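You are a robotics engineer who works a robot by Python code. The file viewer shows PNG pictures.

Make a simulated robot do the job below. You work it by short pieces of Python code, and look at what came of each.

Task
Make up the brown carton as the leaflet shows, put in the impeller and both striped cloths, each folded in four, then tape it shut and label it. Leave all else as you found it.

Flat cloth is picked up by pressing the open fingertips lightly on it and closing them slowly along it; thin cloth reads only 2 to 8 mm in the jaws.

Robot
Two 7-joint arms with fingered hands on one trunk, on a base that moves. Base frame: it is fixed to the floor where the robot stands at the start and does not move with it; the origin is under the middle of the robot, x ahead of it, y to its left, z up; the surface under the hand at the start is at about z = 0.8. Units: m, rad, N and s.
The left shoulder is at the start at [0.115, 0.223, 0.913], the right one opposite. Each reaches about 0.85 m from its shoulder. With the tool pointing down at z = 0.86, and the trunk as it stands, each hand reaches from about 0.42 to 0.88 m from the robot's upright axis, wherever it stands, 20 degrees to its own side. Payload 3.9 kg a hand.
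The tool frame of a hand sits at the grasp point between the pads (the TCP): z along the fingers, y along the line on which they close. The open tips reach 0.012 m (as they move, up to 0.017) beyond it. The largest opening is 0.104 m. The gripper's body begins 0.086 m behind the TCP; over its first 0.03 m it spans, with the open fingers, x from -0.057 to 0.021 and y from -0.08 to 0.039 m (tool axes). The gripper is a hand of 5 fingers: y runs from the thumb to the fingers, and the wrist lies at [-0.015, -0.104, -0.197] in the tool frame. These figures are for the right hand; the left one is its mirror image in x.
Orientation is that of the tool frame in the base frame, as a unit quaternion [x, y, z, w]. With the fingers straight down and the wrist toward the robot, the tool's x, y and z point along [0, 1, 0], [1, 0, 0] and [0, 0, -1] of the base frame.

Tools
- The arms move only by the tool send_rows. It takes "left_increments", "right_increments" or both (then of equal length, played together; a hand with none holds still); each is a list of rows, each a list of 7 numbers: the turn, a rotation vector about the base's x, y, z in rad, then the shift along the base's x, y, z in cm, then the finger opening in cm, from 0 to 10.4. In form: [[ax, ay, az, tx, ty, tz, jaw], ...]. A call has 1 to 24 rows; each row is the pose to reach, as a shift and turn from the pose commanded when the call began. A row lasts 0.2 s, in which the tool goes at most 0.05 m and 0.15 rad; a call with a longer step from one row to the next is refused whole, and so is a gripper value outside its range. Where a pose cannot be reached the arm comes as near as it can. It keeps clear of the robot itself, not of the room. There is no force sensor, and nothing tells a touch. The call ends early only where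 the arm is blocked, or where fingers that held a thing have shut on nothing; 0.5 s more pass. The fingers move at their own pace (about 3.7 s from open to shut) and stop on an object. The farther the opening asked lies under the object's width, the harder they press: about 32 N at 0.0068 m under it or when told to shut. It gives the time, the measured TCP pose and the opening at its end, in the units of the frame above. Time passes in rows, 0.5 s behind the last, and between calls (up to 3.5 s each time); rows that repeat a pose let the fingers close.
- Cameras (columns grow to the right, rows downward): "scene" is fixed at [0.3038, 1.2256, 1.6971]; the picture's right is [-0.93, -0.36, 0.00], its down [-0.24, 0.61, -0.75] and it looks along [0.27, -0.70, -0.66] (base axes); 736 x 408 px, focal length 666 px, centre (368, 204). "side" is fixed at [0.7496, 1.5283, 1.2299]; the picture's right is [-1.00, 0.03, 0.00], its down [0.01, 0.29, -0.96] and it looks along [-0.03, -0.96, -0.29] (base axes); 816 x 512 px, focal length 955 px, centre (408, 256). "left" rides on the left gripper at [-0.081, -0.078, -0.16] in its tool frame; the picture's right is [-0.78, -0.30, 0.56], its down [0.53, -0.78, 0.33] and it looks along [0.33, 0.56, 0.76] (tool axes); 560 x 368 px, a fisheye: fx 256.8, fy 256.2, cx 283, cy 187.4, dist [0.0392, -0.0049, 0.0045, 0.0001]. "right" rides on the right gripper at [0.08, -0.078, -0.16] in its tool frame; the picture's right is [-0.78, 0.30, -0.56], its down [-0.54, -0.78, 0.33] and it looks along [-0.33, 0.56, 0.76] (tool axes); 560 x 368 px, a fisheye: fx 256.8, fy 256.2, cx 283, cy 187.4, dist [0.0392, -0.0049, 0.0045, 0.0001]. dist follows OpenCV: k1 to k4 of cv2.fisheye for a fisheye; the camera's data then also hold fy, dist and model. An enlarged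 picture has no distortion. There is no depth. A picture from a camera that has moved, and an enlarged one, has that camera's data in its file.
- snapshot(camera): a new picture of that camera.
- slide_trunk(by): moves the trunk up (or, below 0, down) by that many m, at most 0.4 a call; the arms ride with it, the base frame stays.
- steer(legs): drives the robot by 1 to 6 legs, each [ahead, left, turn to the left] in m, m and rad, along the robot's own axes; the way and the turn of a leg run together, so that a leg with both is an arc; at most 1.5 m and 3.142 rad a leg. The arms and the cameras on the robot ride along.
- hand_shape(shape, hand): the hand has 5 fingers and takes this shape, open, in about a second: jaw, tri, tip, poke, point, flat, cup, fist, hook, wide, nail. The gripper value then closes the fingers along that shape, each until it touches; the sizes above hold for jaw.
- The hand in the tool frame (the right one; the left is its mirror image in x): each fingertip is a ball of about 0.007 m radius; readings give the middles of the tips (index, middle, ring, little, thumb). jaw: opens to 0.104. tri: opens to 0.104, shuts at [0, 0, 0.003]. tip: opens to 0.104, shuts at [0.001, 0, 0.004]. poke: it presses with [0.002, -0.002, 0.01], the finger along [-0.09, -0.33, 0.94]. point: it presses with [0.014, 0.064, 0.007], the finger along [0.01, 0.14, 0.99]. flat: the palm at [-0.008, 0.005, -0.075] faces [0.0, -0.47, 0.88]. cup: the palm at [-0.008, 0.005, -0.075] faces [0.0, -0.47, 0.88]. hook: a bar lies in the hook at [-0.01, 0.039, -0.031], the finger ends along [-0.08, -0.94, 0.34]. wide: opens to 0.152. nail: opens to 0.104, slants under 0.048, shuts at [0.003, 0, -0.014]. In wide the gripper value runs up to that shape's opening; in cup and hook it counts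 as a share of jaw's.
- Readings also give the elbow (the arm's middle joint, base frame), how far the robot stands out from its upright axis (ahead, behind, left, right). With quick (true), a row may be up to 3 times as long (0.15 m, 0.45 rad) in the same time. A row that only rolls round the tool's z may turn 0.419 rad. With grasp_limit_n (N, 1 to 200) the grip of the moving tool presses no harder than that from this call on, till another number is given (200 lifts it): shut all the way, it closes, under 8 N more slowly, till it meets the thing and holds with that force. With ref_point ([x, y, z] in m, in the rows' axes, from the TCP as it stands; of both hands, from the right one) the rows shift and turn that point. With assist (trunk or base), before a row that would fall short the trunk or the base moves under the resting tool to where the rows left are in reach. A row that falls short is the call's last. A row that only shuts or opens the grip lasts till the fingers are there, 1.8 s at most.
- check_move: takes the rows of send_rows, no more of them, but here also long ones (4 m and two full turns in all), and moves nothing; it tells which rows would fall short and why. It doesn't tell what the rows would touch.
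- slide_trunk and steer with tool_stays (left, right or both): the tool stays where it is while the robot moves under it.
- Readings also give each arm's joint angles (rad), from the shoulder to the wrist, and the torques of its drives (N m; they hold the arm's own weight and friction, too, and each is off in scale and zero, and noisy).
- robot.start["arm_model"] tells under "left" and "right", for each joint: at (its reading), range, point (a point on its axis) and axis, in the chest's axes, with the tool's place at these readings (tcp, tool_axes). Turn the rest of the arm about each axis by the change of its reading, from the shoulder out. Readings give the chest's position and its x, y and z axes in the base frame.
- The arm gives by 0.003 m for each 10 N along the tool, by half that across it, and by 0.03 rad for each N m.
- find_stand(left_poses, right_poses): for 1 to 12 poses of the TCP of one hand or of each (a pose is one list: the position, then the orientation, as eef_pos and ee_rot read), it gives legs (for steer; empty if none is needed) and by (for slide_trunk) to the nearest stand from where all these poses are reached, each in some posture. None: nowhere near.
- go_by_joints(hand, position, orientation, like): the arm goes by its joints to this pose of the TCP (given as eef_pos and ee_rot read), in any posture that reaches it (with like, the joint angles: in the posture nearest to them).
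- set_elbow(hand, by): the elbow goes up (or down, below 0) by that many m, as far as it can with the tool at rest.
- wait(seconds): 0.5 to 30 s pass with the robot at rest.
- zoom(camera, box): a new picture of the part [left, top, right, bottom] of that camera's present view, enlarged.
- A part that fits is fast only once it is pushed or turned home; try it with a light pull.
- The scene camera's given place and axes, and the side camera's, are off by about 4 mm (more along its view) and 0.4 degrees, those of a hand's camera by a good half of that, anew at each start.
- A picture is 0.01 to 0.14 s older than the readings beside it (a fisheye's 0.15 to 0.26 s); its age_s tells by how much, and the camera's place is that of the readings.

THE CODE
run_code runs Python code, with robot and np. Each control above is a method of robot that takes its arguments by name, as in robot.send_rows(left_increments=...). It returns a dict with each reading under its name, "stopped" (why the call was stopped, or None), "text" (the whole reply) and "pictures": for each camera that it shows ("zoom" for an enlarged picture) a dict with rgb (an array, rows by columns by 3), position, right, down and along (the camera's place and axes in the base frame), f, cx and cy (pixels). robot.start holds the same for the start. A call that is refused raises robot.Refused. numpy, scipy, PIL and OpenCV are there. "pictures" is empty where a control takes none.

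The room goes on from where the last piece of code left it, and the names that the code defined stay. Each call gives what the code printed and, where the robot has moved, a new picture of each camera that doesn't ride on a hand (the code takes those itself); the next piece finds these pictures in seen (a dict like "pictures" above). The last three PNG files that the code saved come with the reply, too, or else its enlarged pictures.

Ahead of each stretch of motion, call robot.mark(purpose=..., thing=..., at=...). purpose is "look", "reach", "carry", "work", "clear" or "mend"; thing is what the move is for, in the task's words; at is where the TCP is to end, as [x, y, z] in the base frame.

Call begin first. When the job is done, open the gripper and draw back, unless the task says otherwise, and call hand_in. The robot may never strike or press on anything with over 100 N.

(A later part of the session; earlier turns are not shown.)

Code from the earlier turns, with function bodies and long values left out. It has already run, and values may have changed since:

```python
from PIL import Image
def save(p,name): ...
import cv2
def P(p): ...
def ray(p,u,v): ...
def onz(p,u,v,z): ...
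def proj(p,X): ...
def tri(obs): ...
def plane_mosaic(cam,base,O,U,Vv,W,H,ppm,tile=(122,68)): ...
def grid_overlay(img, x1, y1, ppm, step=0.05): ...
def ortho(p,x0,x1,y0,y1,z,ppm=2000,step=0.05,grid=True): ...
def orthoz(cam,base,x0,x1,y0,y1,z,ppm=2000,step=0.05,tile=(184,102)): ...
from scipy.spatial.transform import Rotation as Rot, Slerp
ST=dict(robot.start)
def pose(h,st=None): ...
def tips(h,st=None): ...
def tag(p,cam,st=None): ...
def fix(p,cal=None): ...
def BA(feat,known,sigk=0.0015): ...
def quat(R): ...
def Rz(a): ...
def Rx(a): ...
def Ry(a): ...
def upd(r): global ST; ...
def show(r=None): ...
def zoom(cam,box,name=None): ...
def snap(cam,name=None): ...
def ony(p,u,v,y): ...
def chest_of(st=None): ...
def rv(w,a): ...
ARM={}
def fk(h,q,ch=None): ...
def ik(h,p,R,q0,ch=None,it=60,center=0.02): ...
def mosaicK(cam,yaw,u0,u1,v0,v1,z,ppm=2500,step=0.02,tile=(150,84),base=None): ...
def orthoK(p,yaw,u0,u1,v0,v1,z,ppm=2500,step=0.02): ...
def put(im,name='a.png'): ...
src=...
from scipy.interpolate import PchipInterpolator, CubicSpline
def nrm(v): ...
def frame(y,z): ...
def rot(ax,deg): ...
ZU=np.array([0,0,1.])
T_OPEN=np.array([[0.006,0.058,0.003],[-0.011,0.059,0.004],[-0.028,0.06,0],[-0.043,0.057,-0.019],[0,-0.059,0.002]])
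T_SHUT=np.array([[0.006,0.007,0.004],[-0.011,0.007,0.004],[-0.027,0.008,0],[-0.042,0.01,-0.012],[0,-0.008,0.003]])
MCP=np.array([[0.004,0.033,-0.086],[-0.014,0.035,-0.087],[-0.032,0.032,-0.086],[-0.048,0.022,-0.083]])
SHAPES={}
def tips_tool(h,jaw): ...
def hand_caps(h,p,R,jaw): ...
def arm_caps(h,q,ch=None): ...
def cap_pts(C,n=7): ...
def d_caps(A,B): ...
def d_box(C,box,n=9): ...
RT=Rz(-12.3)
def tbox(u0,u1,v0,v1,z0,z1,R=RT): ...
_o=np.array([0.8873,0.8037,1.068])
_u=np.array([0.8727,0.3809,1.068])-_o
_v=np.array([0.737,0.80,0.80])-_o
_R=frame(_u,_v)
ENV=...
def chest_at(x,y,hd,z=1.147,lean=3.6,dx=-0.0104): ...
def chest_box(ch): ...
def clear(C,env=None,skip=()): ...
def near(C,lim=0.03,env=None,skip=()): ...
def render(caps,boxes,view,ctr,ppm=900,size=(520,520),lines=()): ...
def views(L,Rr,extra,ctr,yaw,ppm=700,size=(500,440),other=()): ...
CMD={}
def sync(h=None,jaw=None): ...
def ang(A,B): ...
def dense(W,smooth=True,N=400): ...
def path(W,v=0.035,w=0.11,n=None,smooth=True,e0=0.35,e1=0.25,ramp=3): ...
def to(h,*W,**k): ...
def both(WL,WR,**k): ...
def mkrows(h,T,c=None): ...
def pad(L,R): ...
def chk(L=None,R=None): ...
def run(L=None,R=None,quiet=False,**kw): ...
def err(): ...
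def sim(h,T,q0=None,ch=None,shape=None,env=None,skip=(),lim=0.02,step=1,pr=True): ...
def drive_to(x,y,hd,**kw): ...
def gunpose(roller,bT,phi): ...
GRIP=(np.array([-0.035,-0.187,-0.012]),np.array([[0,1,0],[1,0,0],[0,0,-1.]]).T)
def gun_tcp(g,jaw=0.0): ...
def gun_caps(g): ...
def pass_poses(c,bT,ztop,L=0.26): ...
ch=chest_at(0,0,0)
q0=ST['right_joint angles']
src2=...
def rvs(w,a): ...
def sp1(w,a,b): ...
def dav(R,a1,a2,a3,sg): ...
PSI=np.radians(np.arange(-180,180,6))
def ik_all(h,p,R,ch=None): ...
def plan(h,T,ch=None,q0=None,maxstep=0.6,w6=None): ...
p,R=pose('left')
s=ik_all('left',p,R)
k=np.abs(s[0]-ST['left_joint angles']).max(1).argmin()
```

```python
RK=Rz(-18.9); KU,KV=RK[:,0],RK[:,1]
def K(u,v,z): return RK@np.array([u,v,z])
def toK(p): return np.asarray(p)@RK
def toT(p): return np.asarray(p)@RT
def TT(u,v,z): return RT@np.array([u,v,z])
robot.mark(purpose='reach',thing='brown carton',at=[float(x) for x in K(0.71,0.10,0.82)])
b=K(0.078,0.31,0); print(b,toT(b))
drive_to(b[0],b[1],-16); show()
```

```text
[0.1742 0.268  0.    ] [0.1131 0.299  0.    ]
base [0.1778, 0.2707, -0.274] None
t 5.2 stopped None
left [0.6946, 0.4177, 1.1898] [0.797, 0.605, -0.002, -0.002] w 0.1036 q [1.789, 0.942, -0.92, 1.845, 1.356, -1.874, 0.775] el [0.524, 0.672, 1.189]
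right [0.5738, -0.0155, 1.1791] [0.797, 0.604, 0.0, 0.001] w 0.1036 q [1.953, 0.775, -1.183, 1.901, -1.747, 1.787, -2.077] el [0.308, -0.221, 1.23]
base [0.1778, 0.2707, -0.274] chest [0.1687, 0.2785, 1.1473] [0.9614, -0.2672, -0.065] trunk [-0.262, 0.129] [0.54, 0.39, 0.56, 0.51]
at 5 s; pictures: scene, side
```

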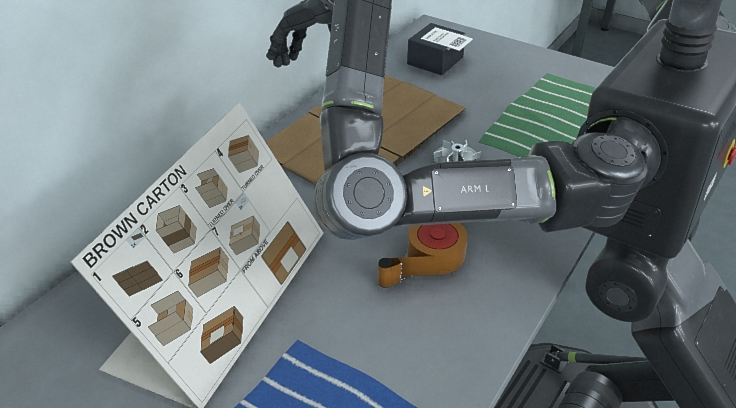

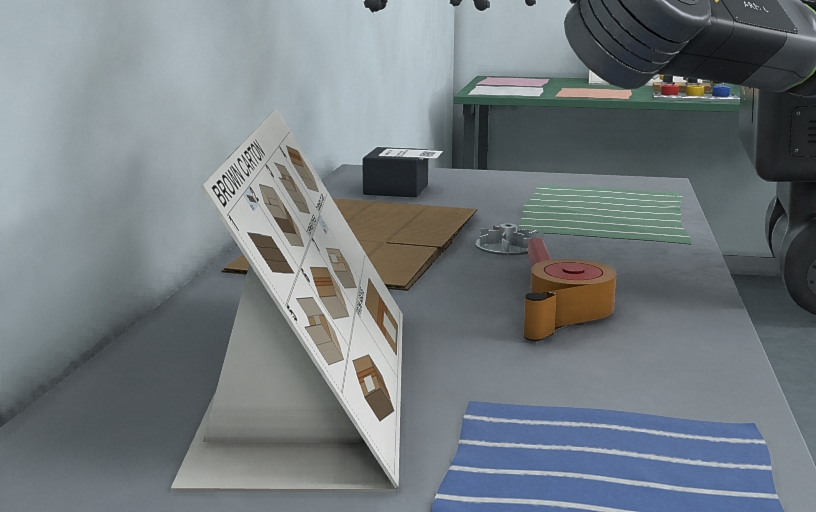

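```python
def tipt(h,i,jaw=0.104): return tips_tool(h,jaw)[i]
def at_tip(h,X,R,jaw=0.104,i=1): return (np.asarray(X,float)-R@tipt(h,i,jaw),R,jaw)
def Rr_open(al,be=15): return rot(KV,-be)@rot(KU,al)@frame(-KV,-ZU)
def Rl_open(yaw): return Rz(yaw)@frame(KU,-ZU)
def tube_boxes(th,s=0,kA=0.4995):
    a=np.radians(th); A=np.array([kA-s,0.8015]);B=A-[0.26,0];d=0.179*np.array([-np.cos(a),np.sin(a)]);out=[]
    for P,Q in((A,B),(B,B+d),(B+d,A+d),(A+d,A)):
        y=K(0,*(Q-P)); out.append((K(0.733,*((P+Q)/2)),frame(y,KU),np.array([0.0015,np.linalg.norm(Q-P)/2,0.144])))
    return out
def open_pose(th,pre=0.006):
    a=np.radians(th); s=np.interp(th,[25,100],[0,0.12]); al=np.interp(th,[2.4,45],[15,42])
    C=np.array([0.239-s,0.801])+(0.181-pre)*np.array([-np.cos(a),np.sin(a)])
    ph=np.radians(np.interp(th,[2.4,45,90,120],[0,25,0,-30])); ball=C+0.007*np.array([-np.cos(ph),-np.sin(ph)])
    if th>50: ball-=np.interp(th,[50,90],[0,0.012])*np.array([-np.cos(a),np.sin(a)])
    PR=at_tip('right',K(0.715,*ball),Rr_open(al))
    PL=at_tip('left',K(0.712,0.5065-s,0.8072),Rl_open(np.interp(th,[30,90],[-10,-50])),i=0)
    return PL,PR,s
for th in(2.4,20,45,70,90,100,115):
    PL,PR,s=open_pose(th); tb=tube_boxes(th,s)
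    CL=hand_caps('left',*PL); CR=hand_caps('right',*PR)
    print(th,'L-wall',round(d_box(CL,tb[3]),4),'R-wall',round(d_box(CR,tb[1]),4),'R-top',round(d_box(CR,tb[2]),4),near(CL,0.02),near(CR,0.03),'hands',round(d_caps(CL,CR),3))
PL,PR,_=open_pose(2.4)
upL=(PL[0]+0.008*KV+0.025*ZU,PL[1],0.104); upR=(PR[0]-0.016*KV+0.025*ZU,PR[1],0.104)
TL,TR=both([(upL[0]+0.1*ZU-0.03*KU-0.01*KV,upL[1],0.104),upL],[(upR[0]+0.09*ZU-0.01*KU,upR[1],0.104),upR])
sl=sim('left',TL); sr=sim('right',TR); chk(TL,TR)
OL=[open_pose(t)[0] for t in range(5,105,5)];OR=[open_pose(t)[1] for t in range(5,105,5)]
sl2=sim('left',OL,sl[-1][0]); sr2=sim('right',OR,sr[-1][0]); chk(TL[-1:]+OL,TR[-1:]+OR)
put(np.vstack([views(sl2[0][1],sr2[0][1],tube_boxes(5),K(0.6,0.3,0.95),-18.9),views(sl2[-1][1],sr2[-1][1],tube_boxes(100,0.12),K(0.6,0.3,0.95),-18.9)]))
```

```text
2.4 L-wall 0.0006 R-wall -0.004 R-top -0.004 {'table': -0.001} {'table': -0.0} hands 0.269
20 L-wall 0.0003 R-wall -0.0039 R-top -0.0042 {'table': -0.001} {} hands 0.303
45 L-wall 0.0 R-wall -0.0046 R-top -0.0036 {'table': -0.001} {} hands 0.301
70 L-wall -0.0005 R-wall -0.0035 R-top -0.0019 {'table': -0.001} {} hands 0.278
90 L-wall -0.0053 R-wall -0.0016 R-top 0.0044 {'table': -0.001} {} hands 0.236
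100 L-wall -0.0099 R-wall -0.0016 R-top 0.0052 {'table': -0.001} {} hands 0.213
115 L-wall -0.0145 R-wall -0.0018 R-top 0.0069 {'table': -0.001} {} hands 0.175
left n 21 ikerr 0.0000 margin 0.31 q [ 1.19  0.71 -1.27  1.56  0.85 -1.04  0.67] {}
right n 21 ikerr 0.0001 margin 0.39 q [ 1.62  0.53 -1.83  1.22 -1.95  1.42 -0.68] {}
check 21 rows: every row is in reach
left fingertips at the last pose, as now bent (base frame): [[0.837, 0.255, 0.834], [0.846, 0.269, 0.833], [0.855, 0.283, 0.837], [0.86, 0.298, 0.856], [0.738, 0.316, 0.835]]
right fingertips at the last pose, as now bent (base frame): [[0.702, -0.199, 0.84], [0.687, -0.194, 0.835], [0.67, -0.19, 0.834], [0.651, -0.186, 0.848], [0.726, -0.088, 0.869]]
left n 20 ikerr 0.0000 margin 0.81 q [ 1.13  0.41 -1.08  1.17  1.26 -1.01 -0.36] {'table': (-0.001, 0)}
right n 20 ikerr 0.0000 margin 0.62 q [ 1.79  0.61 -1.63  1.28 -1.56  1.39 -0.85] {'table': (0.008, 0)}
check 21 rows: every row is in reach
left fingertips at the last pose, as now bent (base frame): [[0.796, 0.133, 0.809], [0.812, 0.139, 0.808], [0.828, 0.144, 0.812], [0.841, 0.152, 0.831], [0.759, 0.245, 0.81]]
right fingertips at the last pose, as now bent (base frame): [[0.734, -0.106, 0.97], [0.719, -0.1, 0.964], [0.702, -0.097, 0.962], [0.681, -0.102, 0.973], [0.737, -0.015, 1.044]]
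at 5 s; pictures: scene, side, a.png
```

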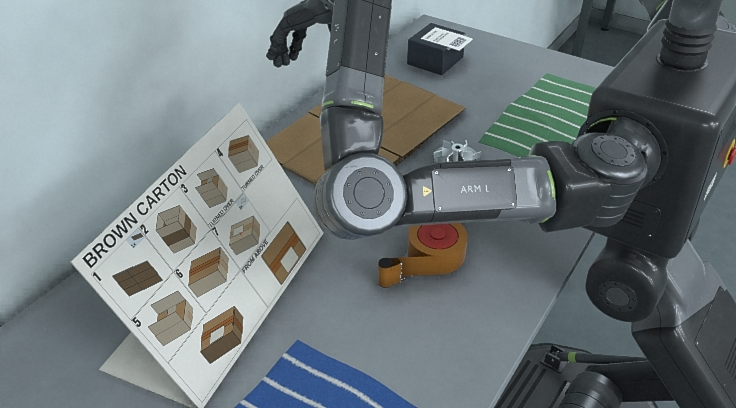

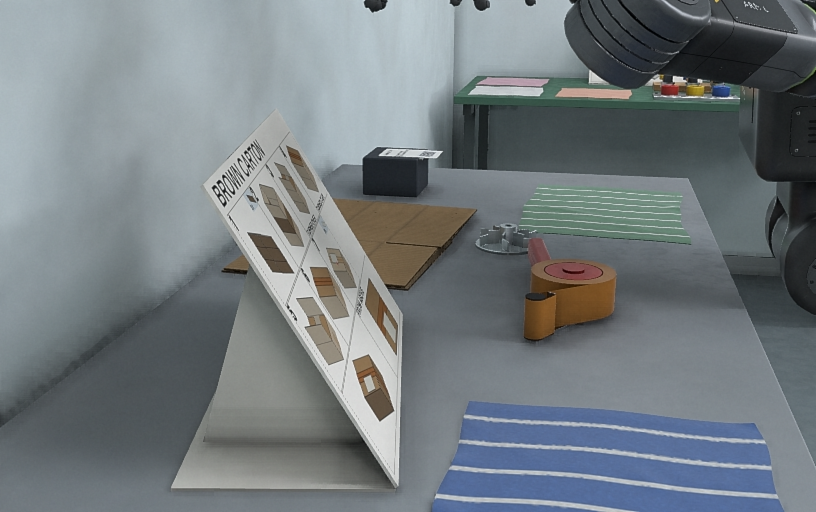

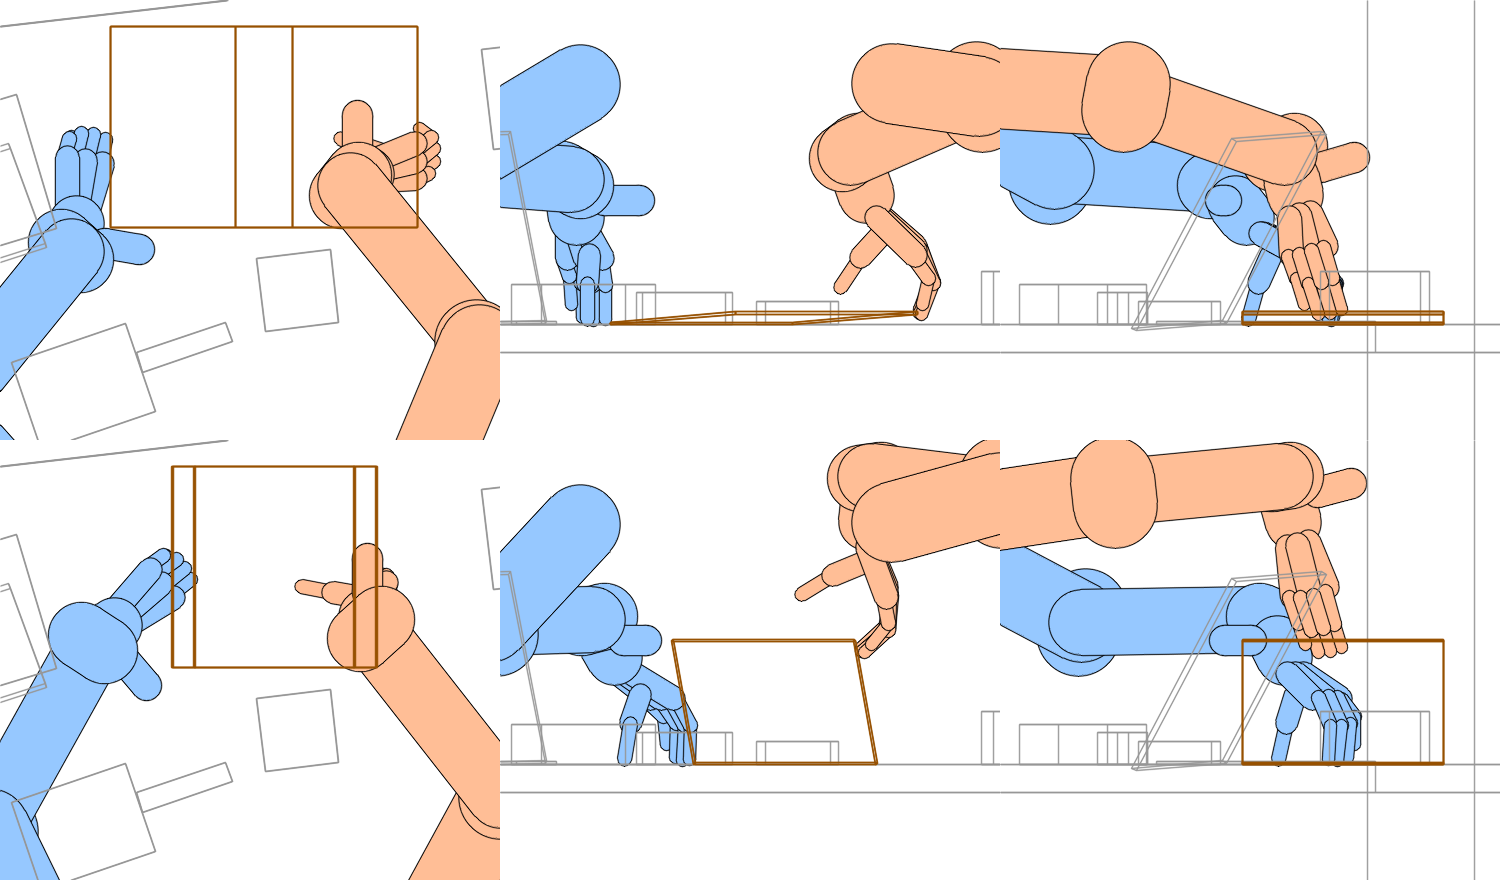

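```python
robot.mark(purpose='reach',thing='brown carton',at=[float(x) for x in upR[0]])
run(TL,TR)
def zoom_at(cam,X,half=50,name=None):
    b=snap(cam); u,v=proj(b,X); H,W=b['rgb'].shape[:2]
    hw=half if cam in('left','right') else half*W/H
    u=np.clip(u,hw,W-hw); v=np.clip(v,half,H-half)
    return zoom(cam,[int(u-hw),int(v-half),int(u+hw),int(v+half)],name)
def draw(p,pts=(),segs=(),col=(255,0,0)):
    im=np.ascontiguousarray(np.asarray(p['rgb']).astype(np.uint8))
    for X in pts:
        u,v=proj(p,X); cv2.drawMarker(im,(int(round(u)),int(round(v))),col,cv2.MARKER_CROSS,9,1)
    for a,b in segs:
        q=proj(p,np.linspace(a,b,12)); cv2.polylines(im,[q.round().astype(np.int32)],False,(0,255,255),1,cv2.LINE_AA)
    return im
A1=zoom_at('left',K(0.71,0.50,0.81),70);A2=zoom_at('right',K(0.72,0.058,0.81),70)
put(np.hstack([draw(A1,list(tips('left'))+[K(0.68,0.4995,0.8065),K(0.777,0.4995,0.8065)]),draw(A2,list(tips('right'))+[K(0.681,0.058,0.8135),K(0.783,0.058,0.8135)])]))
```

```text
left p [0.7892 0.2873 0.838 ] err mm [-3.2 -2.1  2.8] deg [ 0.1 -0.1  0.2] w 0.1036 q [1.196, 0.717, -1.269, 1.58, 0.852, -1.049, 0.686]
right p [ 0.7097 -0.1435  0.8564] err mm [-3.6 -1.9  1.7] deg [ 0.  -0.   0.2] w 0.1036 q [1.403, 0.555, -1.436, 1.248, -2.213, 1.6, -0.777]
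at 11 s; pictures: scene, side, a.png
```

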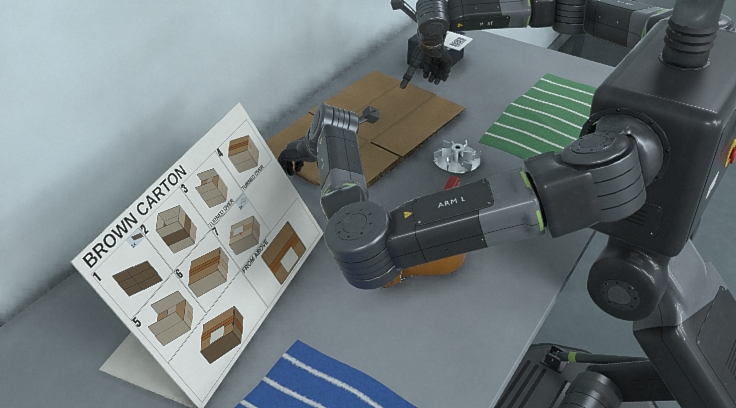

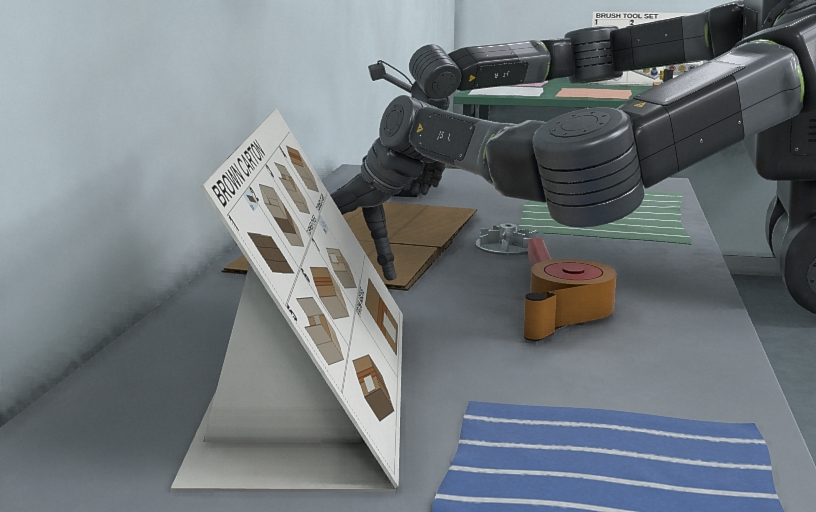

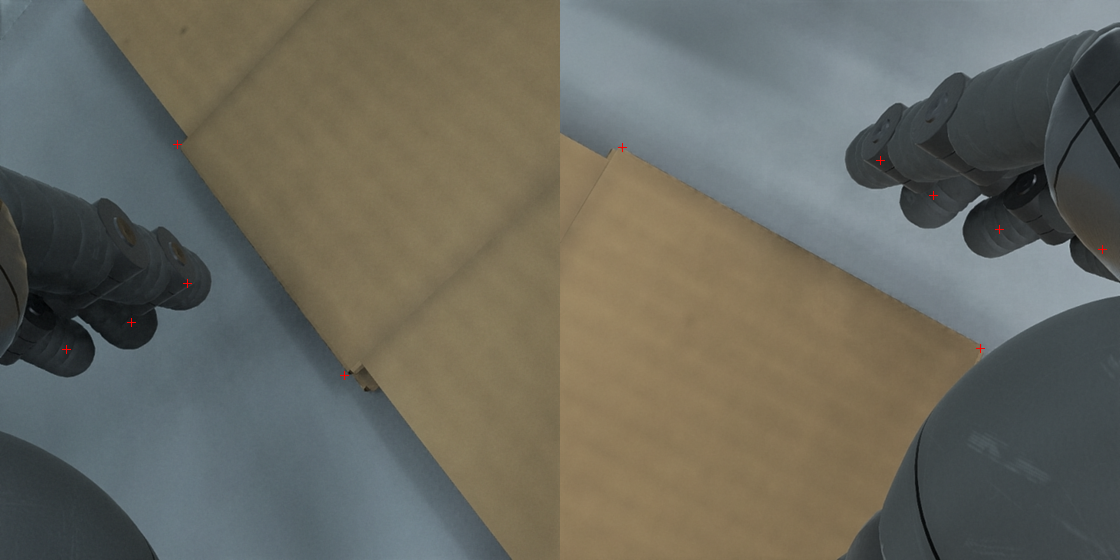

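```python
show(); sync()
PL,PR,_=open_pose(2.4)
WL=[(PL[0]+0.005*KV+0.003*ZU,PL[1],0.104),(PL[0]+0.003*KV,PL[1],0.104),(PL[0]-0.001*KV,PL[1],0.104)]
WR=[(PR[0]-0.014*KV+0.003*ZU,PR[1],0.104),(PR[0]-0.011*KV+0.0005*ZU,PR[1],0.104),(PR[0]+0.0005*ZU,PR[1],0.104)]
TL=to('left',WL[0],n=3)+[WL[1],WL[1],WL[2],WL[2],WL[2]]
TR=to('right',WR[0],n=3)+[WR[1]]+path(WR[1:],n=4,e0=1,e1=0.6)
robot.mark(purpose='work',thing='brown carton',at=[float(x) for x in PR[0]])
run(TL,TR)
print(toK(tips('left')),toK(tips('right')))
A1=zoom_at('left',K(0.71,0.50,0.81),70);A2=zoom_at('right',K(0.72,0.058,0.81),70)
put(np.hstack([draw(A1,list(tips('left'))+[K(0.68,0.4995,0.8065),K(0.777,0.4995,0.8065)]),draw(A2,list(tips('right'))+[K(0.681,0.058,0.8135),K(0.783,0.058,0.8135)])]))
```

```text
t 10.7 stopped None
left [0.7892, 0.2873, 0.838] [0.86, 0.51, 0.001, 0.0] w 0.1036 q [1.196, 0.717, -1.269, 1.58, 0.852, -1.049, 0.686] el [0.544, 0.609, 1.041]
right [0.7097, -0.1435, 0.8564] [0.973, -0.143, 0.149, -0.107] w 0.1036 q [1.403, 0.555, -1.436, 1.248, -2.213, 1.6, -0.777] el [0.372, -0.176, 1.083]
base [0.1775, 0.2705, -0.274] chest [0.1655, 0.2741, 1.1476] [0.9618, -0.2665, -0.0632] trunk [-0.262, 0.129] [0.67, 0.39, 0.5, 0.45]
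left p [0.7902 0.2813 0.8111] err mm [0.7 0.4 0.9] deg [-0.1 -0.3 -0.3] w 0.1036 q [1.152, 0.686, -1.278, 1.532, 0.812, -0.995, 0.682]
right p [ 0.719  -0.1278  0.8316] err mm [ 0.5 -1.4  1.4] deg [-0.4  0.2 -0.3] w 0.104 q [1.374, 0.487, -1.457, 1.176, -2.238, 1.571, -0.747]
[[0.7123 0.5054 0.8077]
 [0.7166 0.5225 0.807 ]
 [0.7207 0.5388 0.8116]
 [0.7197 0.5538 0.8305]
 [0.5994 0.5333 0.8088]] [[0.7318 0.0558 0.8163]
 [0.7156 0.0546 0.8103]
 [0.7004 0.0548 0.8094]
 [0.6782 0.0527 0.8248]
 [0.7183 0.1695 0.8443]]
at 13 s; pictures: scene, side, a.png
```

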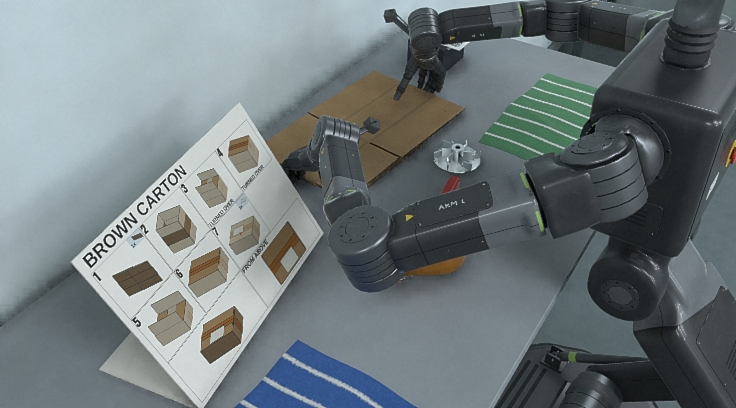

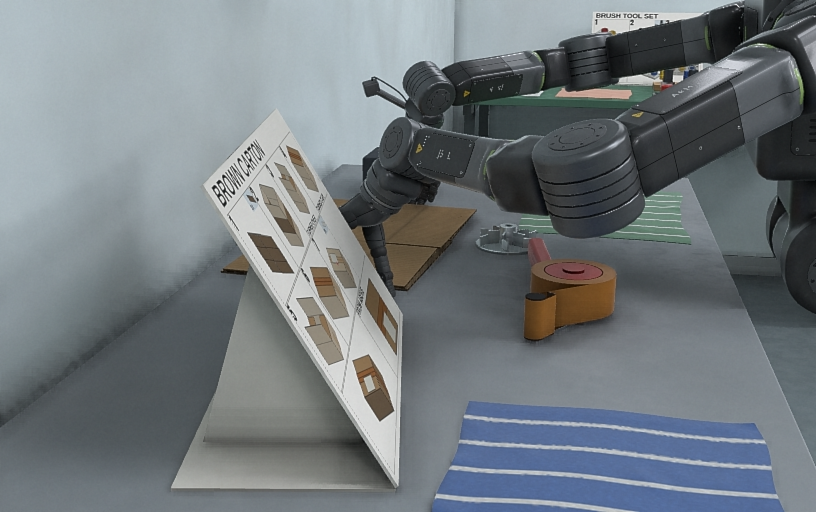

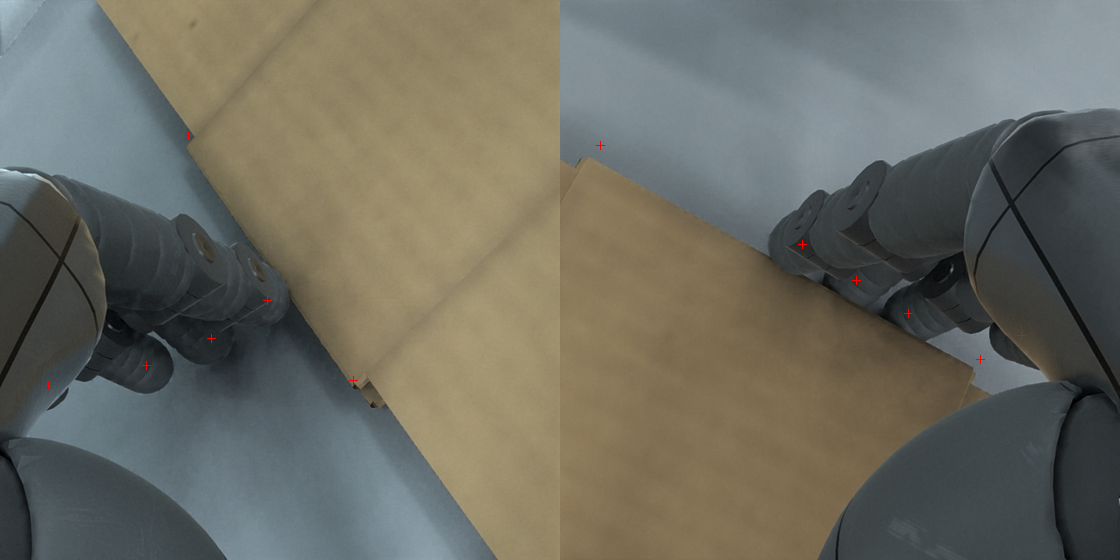

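```python
ths=[3,4.5,7,10,14,18,22,26,29,30]
PP=[open_pose(t,0.0075) for t in ths]
TL=[(p[0][0]-0.001*KV,p[0][1],0.104) for p in PP]; TR=[p[1] for p in PP]
robot.mark(purpose='work',thing='brown carton',at=[float(x) for x in TR[-1][0]])
run(TL,TR)
A1=snap('left');A2=snap('right')
put(np.hstack([A1['rgb'],A2['rgb']]))
```

```text
left p [0.7903 0.2793 0.8113] err mm [3.4 6.  1.1] deg [ 0.3 -0.5  1.2] w 0.1024 q [1.15, 0.675, -1.276, 1.534, 0.782, -1.019, 0.719]
right p [ 0.7165 -0.1215  0.9231] err mm [-0.8 -4.5  0.6] deg [-0.8  0.3 -0.7] w 0.104 q [1.445, 0.644, -1.281, 1.306, -2.004, 1.557, -0.88]
at 15 s; pictures: scene, side, a.png
```

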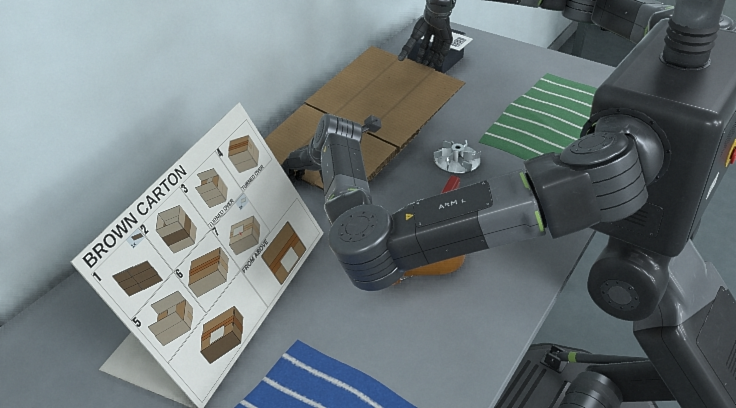

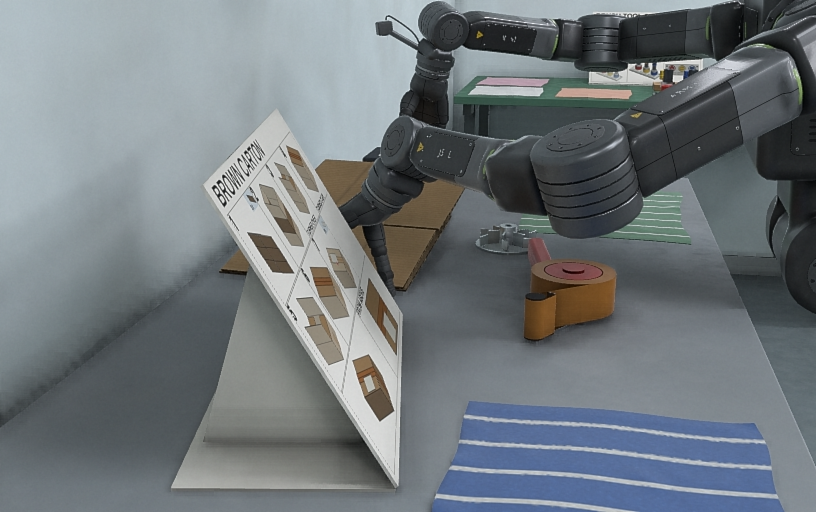

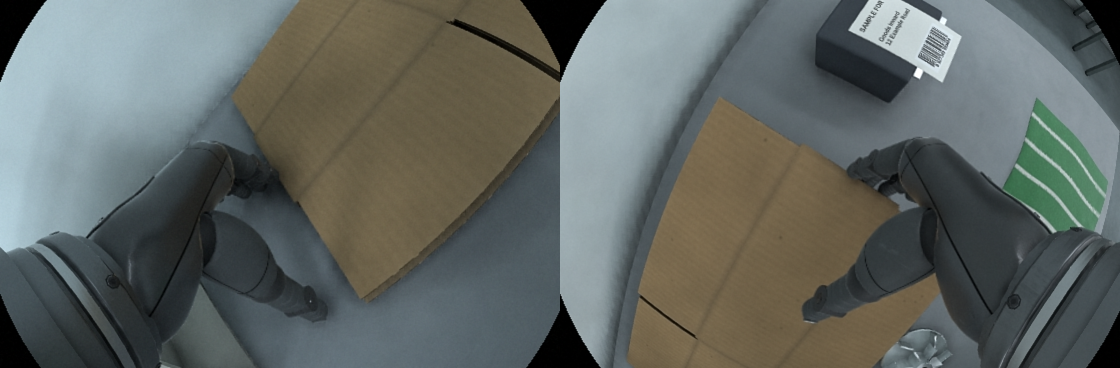

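```python
print(toK(tips('left')),toK(tips('right')),ST['left_joint torques'],ST['right_joint torques'])
B1=zoom('side',[370,140,490,300],'a.png');B2=zoom('left',[340,100,560,320],'b.png');B3=zoom('scene',[340,70,480,200],'c.png')
```

```text
[[0.7138 0.508  0.8086]
 [0.7175 0.5231 0.8082]
 [0.721  0.5386 0.812 ]
 [0.7196 0.5535 0.831 ]
 [0.5998 0.53   0.809 ]] [[0.7314 0.0686 0.8926]
 [0.7152 0.0679 0.8863]
 [0.6981 0.0666 0.8857]
 [0.6782 0.0593 0.8992]
 [0.7099 0.1683 0.9515]] [13.8, -6.88, 6.07, 6.42, 1.26, 2.07, -0.04] [17.29, -4.56, 7.03, 3.44, 1.49, -1.46, -0.06]
at 15 s; pictures: a.png, b.png, c.png
```

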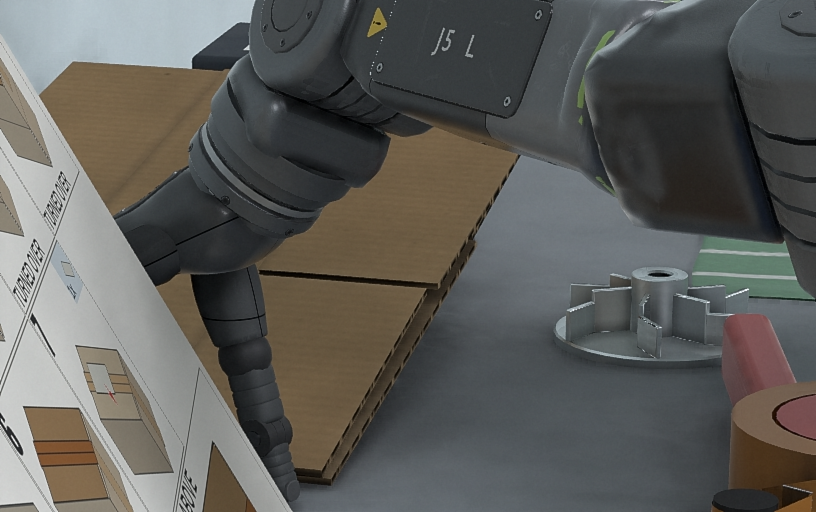

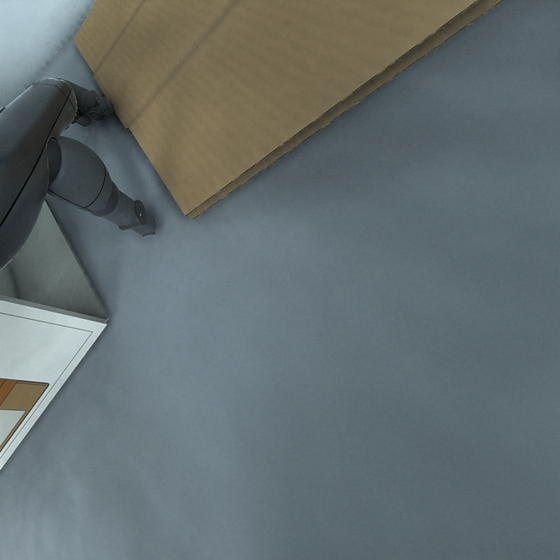

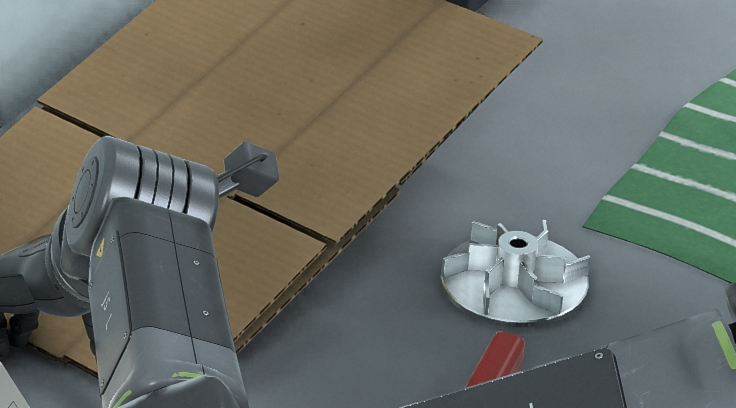

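```python
def mv(h,d,n=3,jaw=None,R=None):
    p,R0,j=CMD[h]; return to(h,(p+np.asarray(d),R0 if R is None else R,j if jaw is None else jaw),n=n)
robot.mark(purpose='mend',thing='brown carton',at=[float(x) for x in CMD['right'][0]])
run(mv('left',0.0058*KV),mv('right',-0.004*KV))
B1b=zoom('side',[370,140,490,300]);B3b=zoom('scene',[340,70,480,200])
put(np.hstack([B1['rgb'][150:512,250:560],B1b['rgb'][150:512,250:560],B3['rgb'][30:392,200:560],B3b['rgb'][30:392,200:560]]))
print(ST['left_joint torques'],ST['right_joint torques'])
```

```text
left p [0.7915 0.283  0.8112] err mm [2.7 4.2 1. ] deg [ 0.2 -0.4  0.7] w 0.1028 q [1.148, 0.686, -1.274, 1.534, 0.794, -1.009, 0.703]
right p [ 0.7151 -0.1249  0.9231] err mm [-0.9 -4.1  0.6] deg [-0.7  0.2 -0.5] w 0.102 q [1.445, 0.653, -1.279, 1.309, -2.0, 1.555, -0.885]
[14.13, -4.29, 5.92, 5.21, 1.08, 1.42, -0.1] [16.84, -2.48, 6.92, 3.49, 1.28, -1.23, 0.03]
at 16 s; pictures: scene, side, a.png
```

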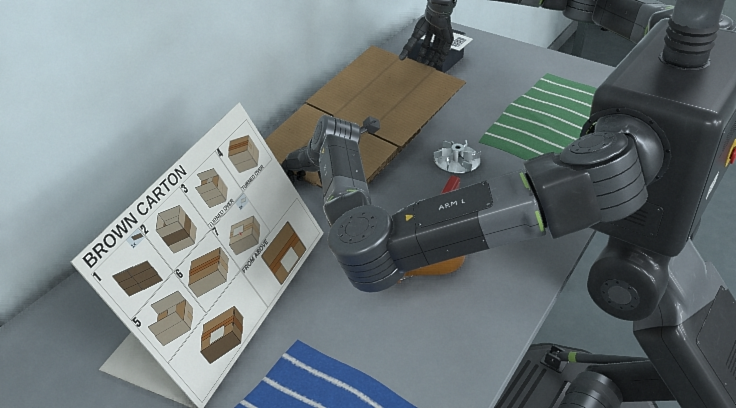

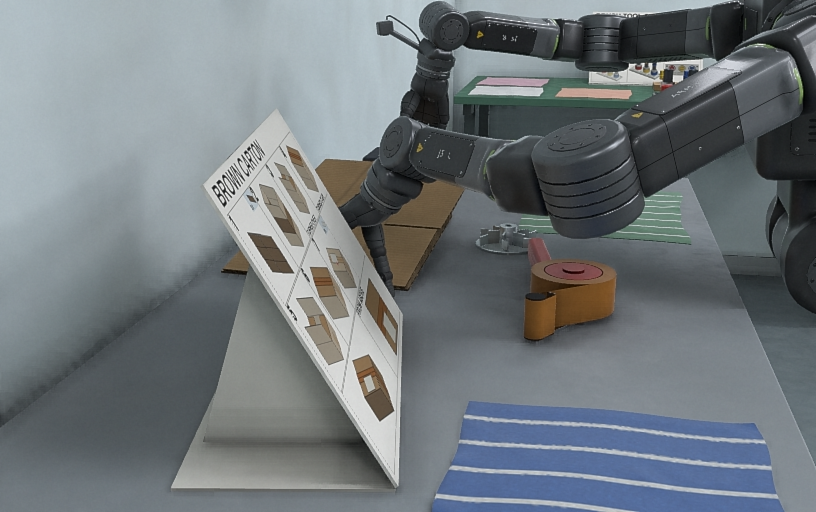

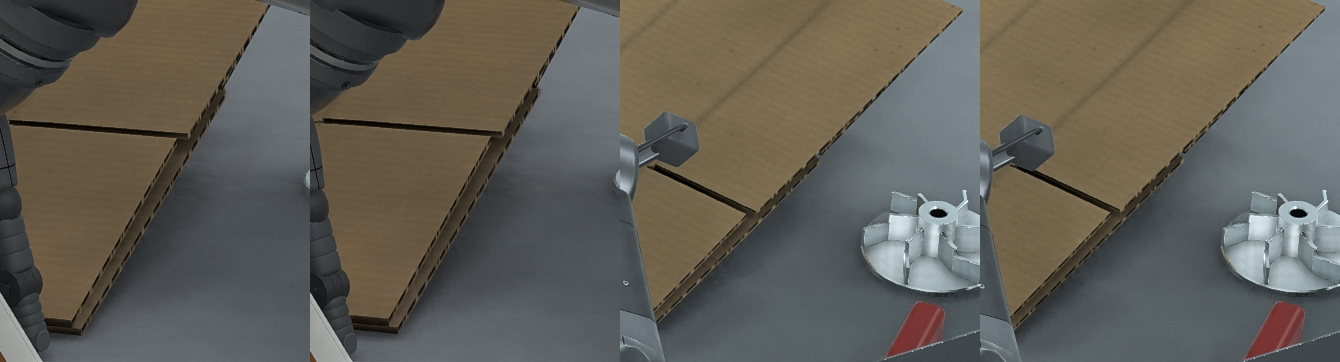

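```python
print(toK(tips('left'))[:2],toK(tips('right'))[:3])
run(mv('left',0.004*KV),mv('right',-0.003*KV))
print(toK(tips('left'))[:2],toK(tips('right'))[:3])
B1c=zoom('side',[370,140,490,300]);B3c=zoom('scene',[340,70,480,200])
put(np.hstack([B1['rgb'][150:512,250:560],B1c['rgb'][150:512,250:560],B3['rgb'][30:392,200:560],B3c['rgb'][30:392,200:560]]))
print(ST['left_joint torques'],ST['right_joint torques'])
A1=zoom_at('left',tips('left')[0],40);A2=zoom_at('right',tips('right')[1],40)
put(np.hstack([draw(A1,list(tips('left'))),draw(A2,list(tips('right')))]),'b.png')
```

```text
[[0.7127 0.5058 0.8065]
 [0.7168 0.5263 0.8075]] [[0.7314 0.0649 0.8928]
 [0.7152 0.0657 0.8865]
 [0.6987 0.0632 0.8855]]
left p [0.7908 0.2837 0.8115] err mm [0.7 1.1 1.3] deg [ 0.1 -0.5  0.2] w 0.104 q [1.148, 0.691, -1.272, 1.534, 0.806, -1.0, 0.688]
right p [ 0.7148 -0.1261  0.9229] err mm [-0.2 -2.5  0.4] deg [-0.4  0.2 -0.4] w 0.1008 q [1.443, 0.654, -1.278, 1.306, -1.997, 1.55, -0.89]
[[0.7155 0.508  0.8094]
 [0.7159 0.5262 0.8079]] [[0.7316 0.0688 0.8936]
 [0.7153 0.0673 0.8885]
 [0.699  0.0621 0.8851]]
[14.41, -1.74, 6.31, 2.98, 0.29, 0.93, 0.0] [17.37, -1.56, 6.55, 2.16, 0.78, -0.82, -0.01]
at 18 s; pictures: scene, side, a.png, b.png
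```

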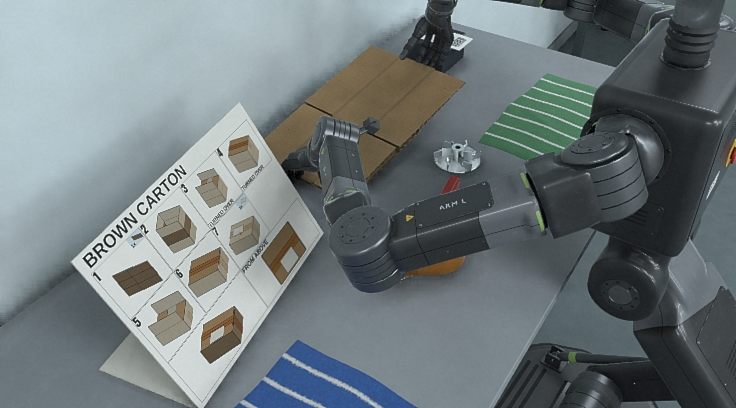

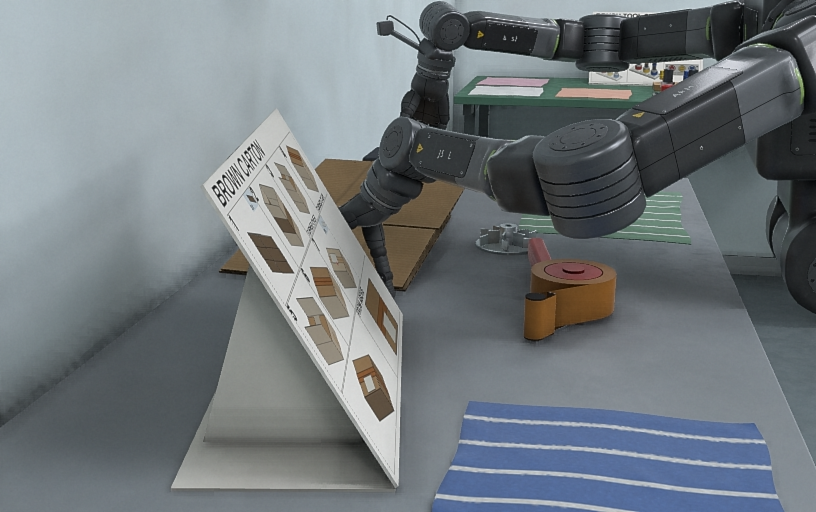

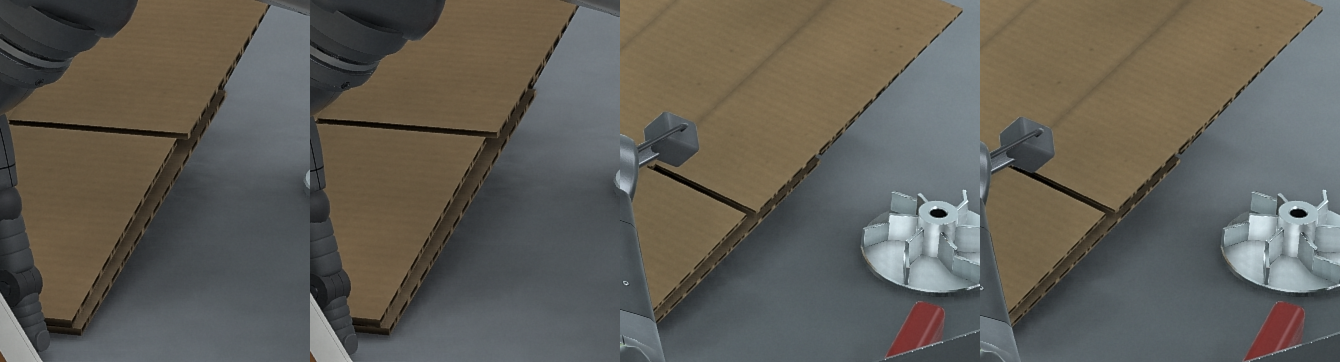

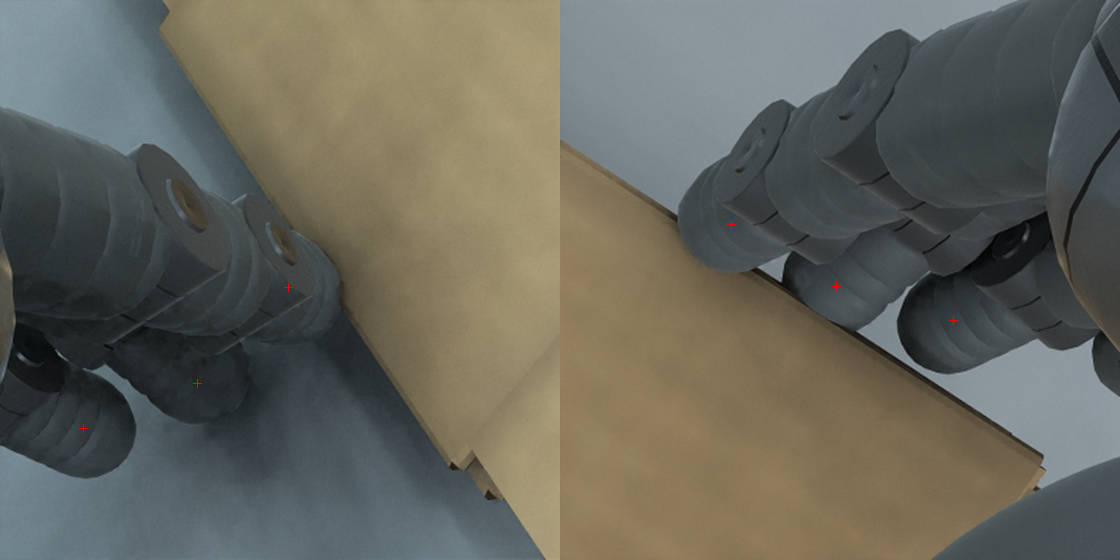

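```python
p,R,j=CMD['right']; b0=toK(p+R@tipt('right',1)); print(b0)
A_=np.array([0.501,0.8055]); d=b0[1:]-A_; r0=np.linalg.norm(d); a0=np.arctan2(d[1],-d[0]); print(r0,np.degrees(a0))
W=[]
for f in np.linspace(0,1,9)[1:]:
    a=a0*(1-f)+f*np.arcsin((0.8095-0.8055)/r0); al=32.5*(1-f)+18*f
    W.append(at_tip('right',K(b0[0],*(A_+r0*np.array([-np.cos(a),np.sin(a)]))),Rr_open(al)))
TR=to('right',*W,n=10)
TR+=path([TR[-1],(TR[-1][0]-0.012*KV+0.002*ZU,TR[-1][1],0.104),(TR[-1][0]-0.015*KV+0.03*ZU,TR[-1][1],0.104)],n=4,e1=0.8)
pL=CMD['left']; TL=[pL]*11+path([pL,(pL[0]+0.006*KV+0.004*ZU,pL[1],0.104),(pL[0]+0.006*KV+0.03*ZU,pL[1],0.104)],n=3,e1=0.8)
robot.mark(purpose='mend',thing='brown carton',at=[float(x) for x in W[-1][0]])
run(TL,TR)
put(mosaicK('scene',-18.9,0.56,0.90,0.03,0.53,0.813,2000),'a.png')
A1=snap('left');A2=snap('right')
put(np.hstack([orthoK(A1,-18.9,0.56,0.80,0.28,0.53,0.811,2000),orthoK(A2,-18.9,0.56,0.80,0.03,0.33,0.814,2000)]),'b.png')
```

```text
[0.715  0.067  0.8858]
0.4413436227160348 10.482691828421276
left p [0.7923 0.2886 0.8395] err mm [ 0.3  0.3 -0.7] deg [ 0.1  0.1 -0.4] w 0.1036 q [1.189, 0.714, -1.248, 1.566, 0.866, -1.051, 0.651]
right p [ 0.714  -0.1393  0.8631] err mm [ 0.6 -0.3 -0.5] deg [-0.2  0.  -0.3] w 0.1016 q [1.412, 0.564, -1.421, 1.246, -2.178, 1.58, -0.785]
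at 21 s; pictures: scene, side, a.png, b.png
```

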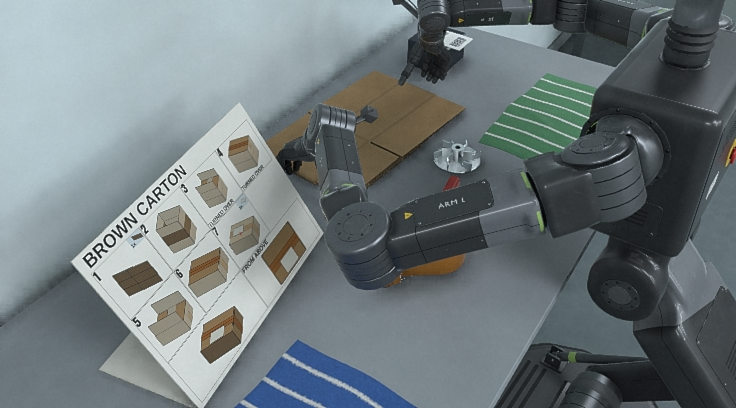

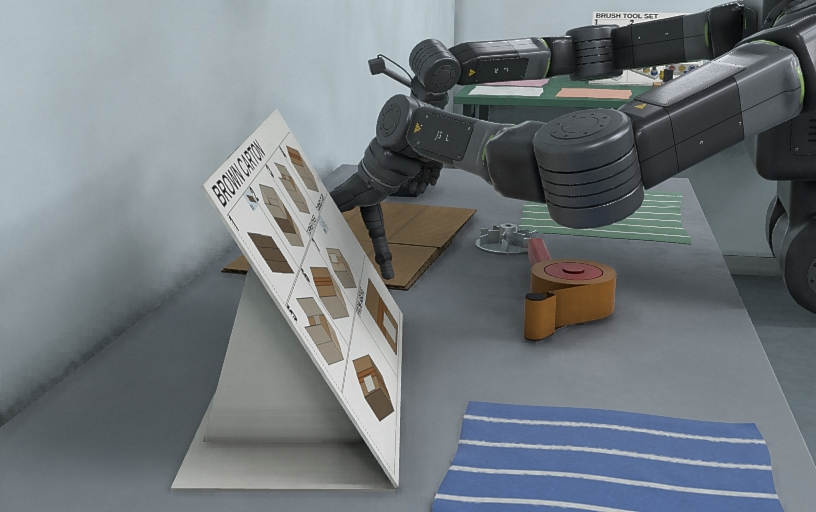

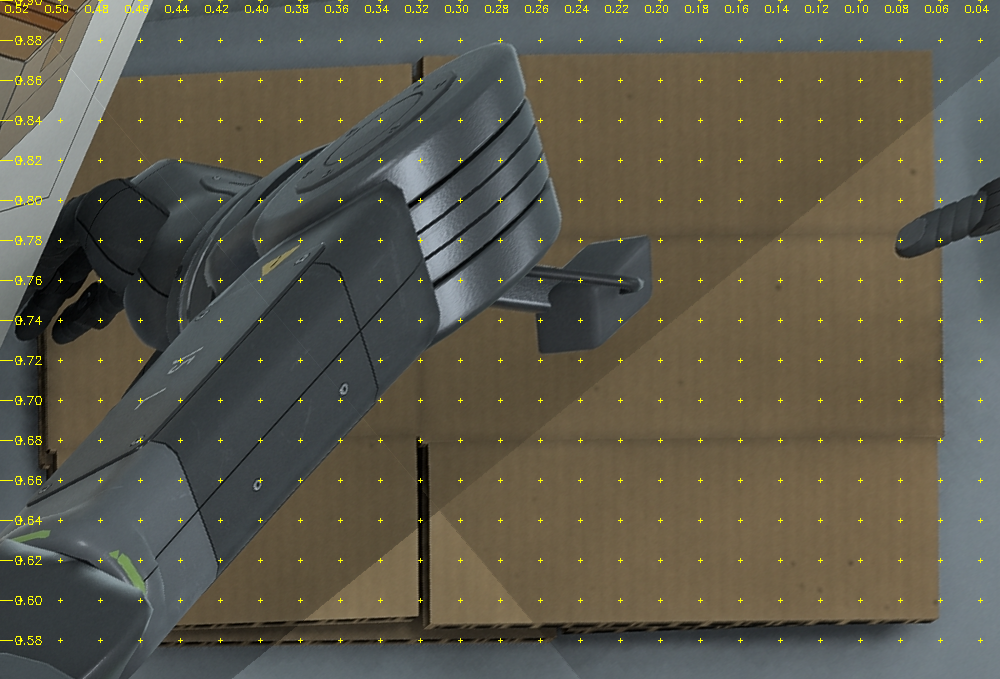

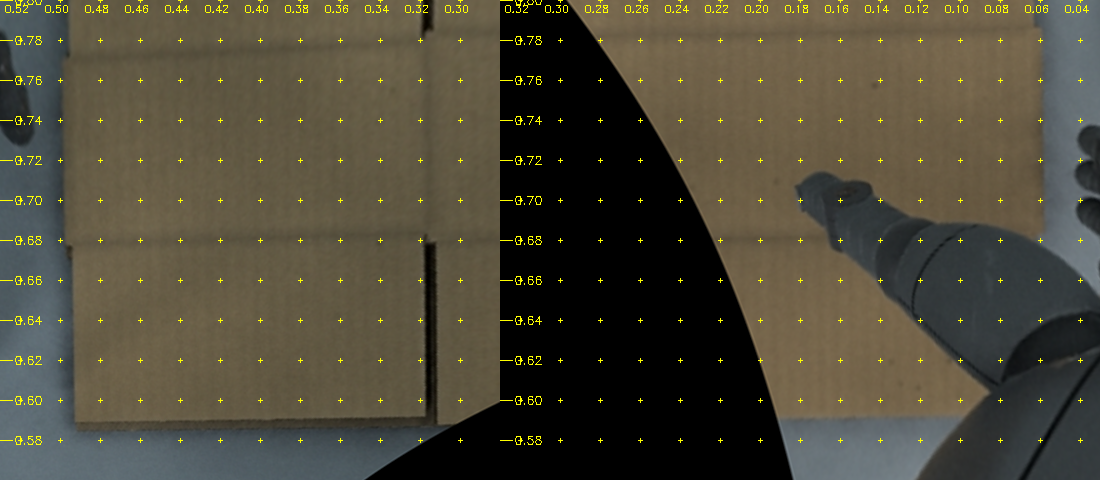

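```python
def Rpry(p,g=20):
    a=np.radians(p); y=K(np.cos(a),0,np.sin(a)); return rot(y,g)@frame(y,K(np.sin(a),0,-np.cos(a)))
print(toK(Rpry(30)[:,2]))
RL=Rz(-60)@rot(KV,-3)@frame(KU,-ZU)
HL=at_tip('left',K(0.712,0.342,0.8185),RL)
print(toK(HL[0]+tips_tool('left',0.104)@RL.T))
JP=0.04
P0=at_tip('right',K(0.5745,0.165,0.8085),Rpry(22),JP,4)
print(toK(P0[0]+tips_tool('right',JP)@P0[1].T))
TL=to('left',(HL[0]+0.03*ZU+0.02*KV,RL,0.104),(HL[0]+0.008*ZU,RL,0.104),n=15)
TR=to('right',(P0[0]+0.05*ZU-0.005*KU,P0[1],0.045),(P0[0]+0.012*ZU,P0[1],JP),n=15)
TL+=path([TL[-1],HL],n=3,e0=1);TR+=path([TR[-1],P0],n=3,e0=1)
sl=sim('left',TL);sr=sim('right',TR); print(min(d_caps(a[1],b[1]) for a,b in zip(sl,sr)))
flat=[tbox(0.589,0.878,0.058,0.5,0.8,0.8135,RK)]
print([round(d_box(b[1],flat[0]),3) for b in sr])
```

```text
[ 0.4698  0.342  -0.8138]
[[0.6968 0.3344 0.8194]
 [0.712  0.342  0.8185]
 [0.7271 0.3498 0.8225]
 [0.7381 0.3608 0.8414]
 [0.6435 0.4386 0.8143]]
[[0.6244 0.171  0.8298]
 [0.627  0.1551 0.8243]
 [0.6287 0.1384 0.8229]
 [0.6255 0.1193 0.831 ]
 [0.5745 0.165  0.8085]]
left n 18 ikerr 0.0000 margin 0.74 q [ 1.13  0.34 -1.06  1.12  1.35 -1.02 -0.55] {'table': (0.006, 17)}
right n 18 ikerr 0.0190 margin 0.03 q [ 0.17  0.47 -0.26  2.01 -2.83  0.89 -2.55] {'table': (-0.009, 17), 'imp': (0.017, 13)}
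0.16383669235432766
[np.float64(0.021), np.float64(0.022), np.float64(0.024), np.float64(0.028), np.float64(0.032), np.float64(0.035), np.float64(0.038), np.float64(0.042), np.float64(0.045), np.float64(0.045), np.float64(0.044), np.float64(0.042), np.float64(0.037), np.float64(0.016), np.float64(0.008), np.float64(0.007), np.float64(0.004), np.float64(0.002)]
at 21 s; pictures: none, as the robot has not moved
```

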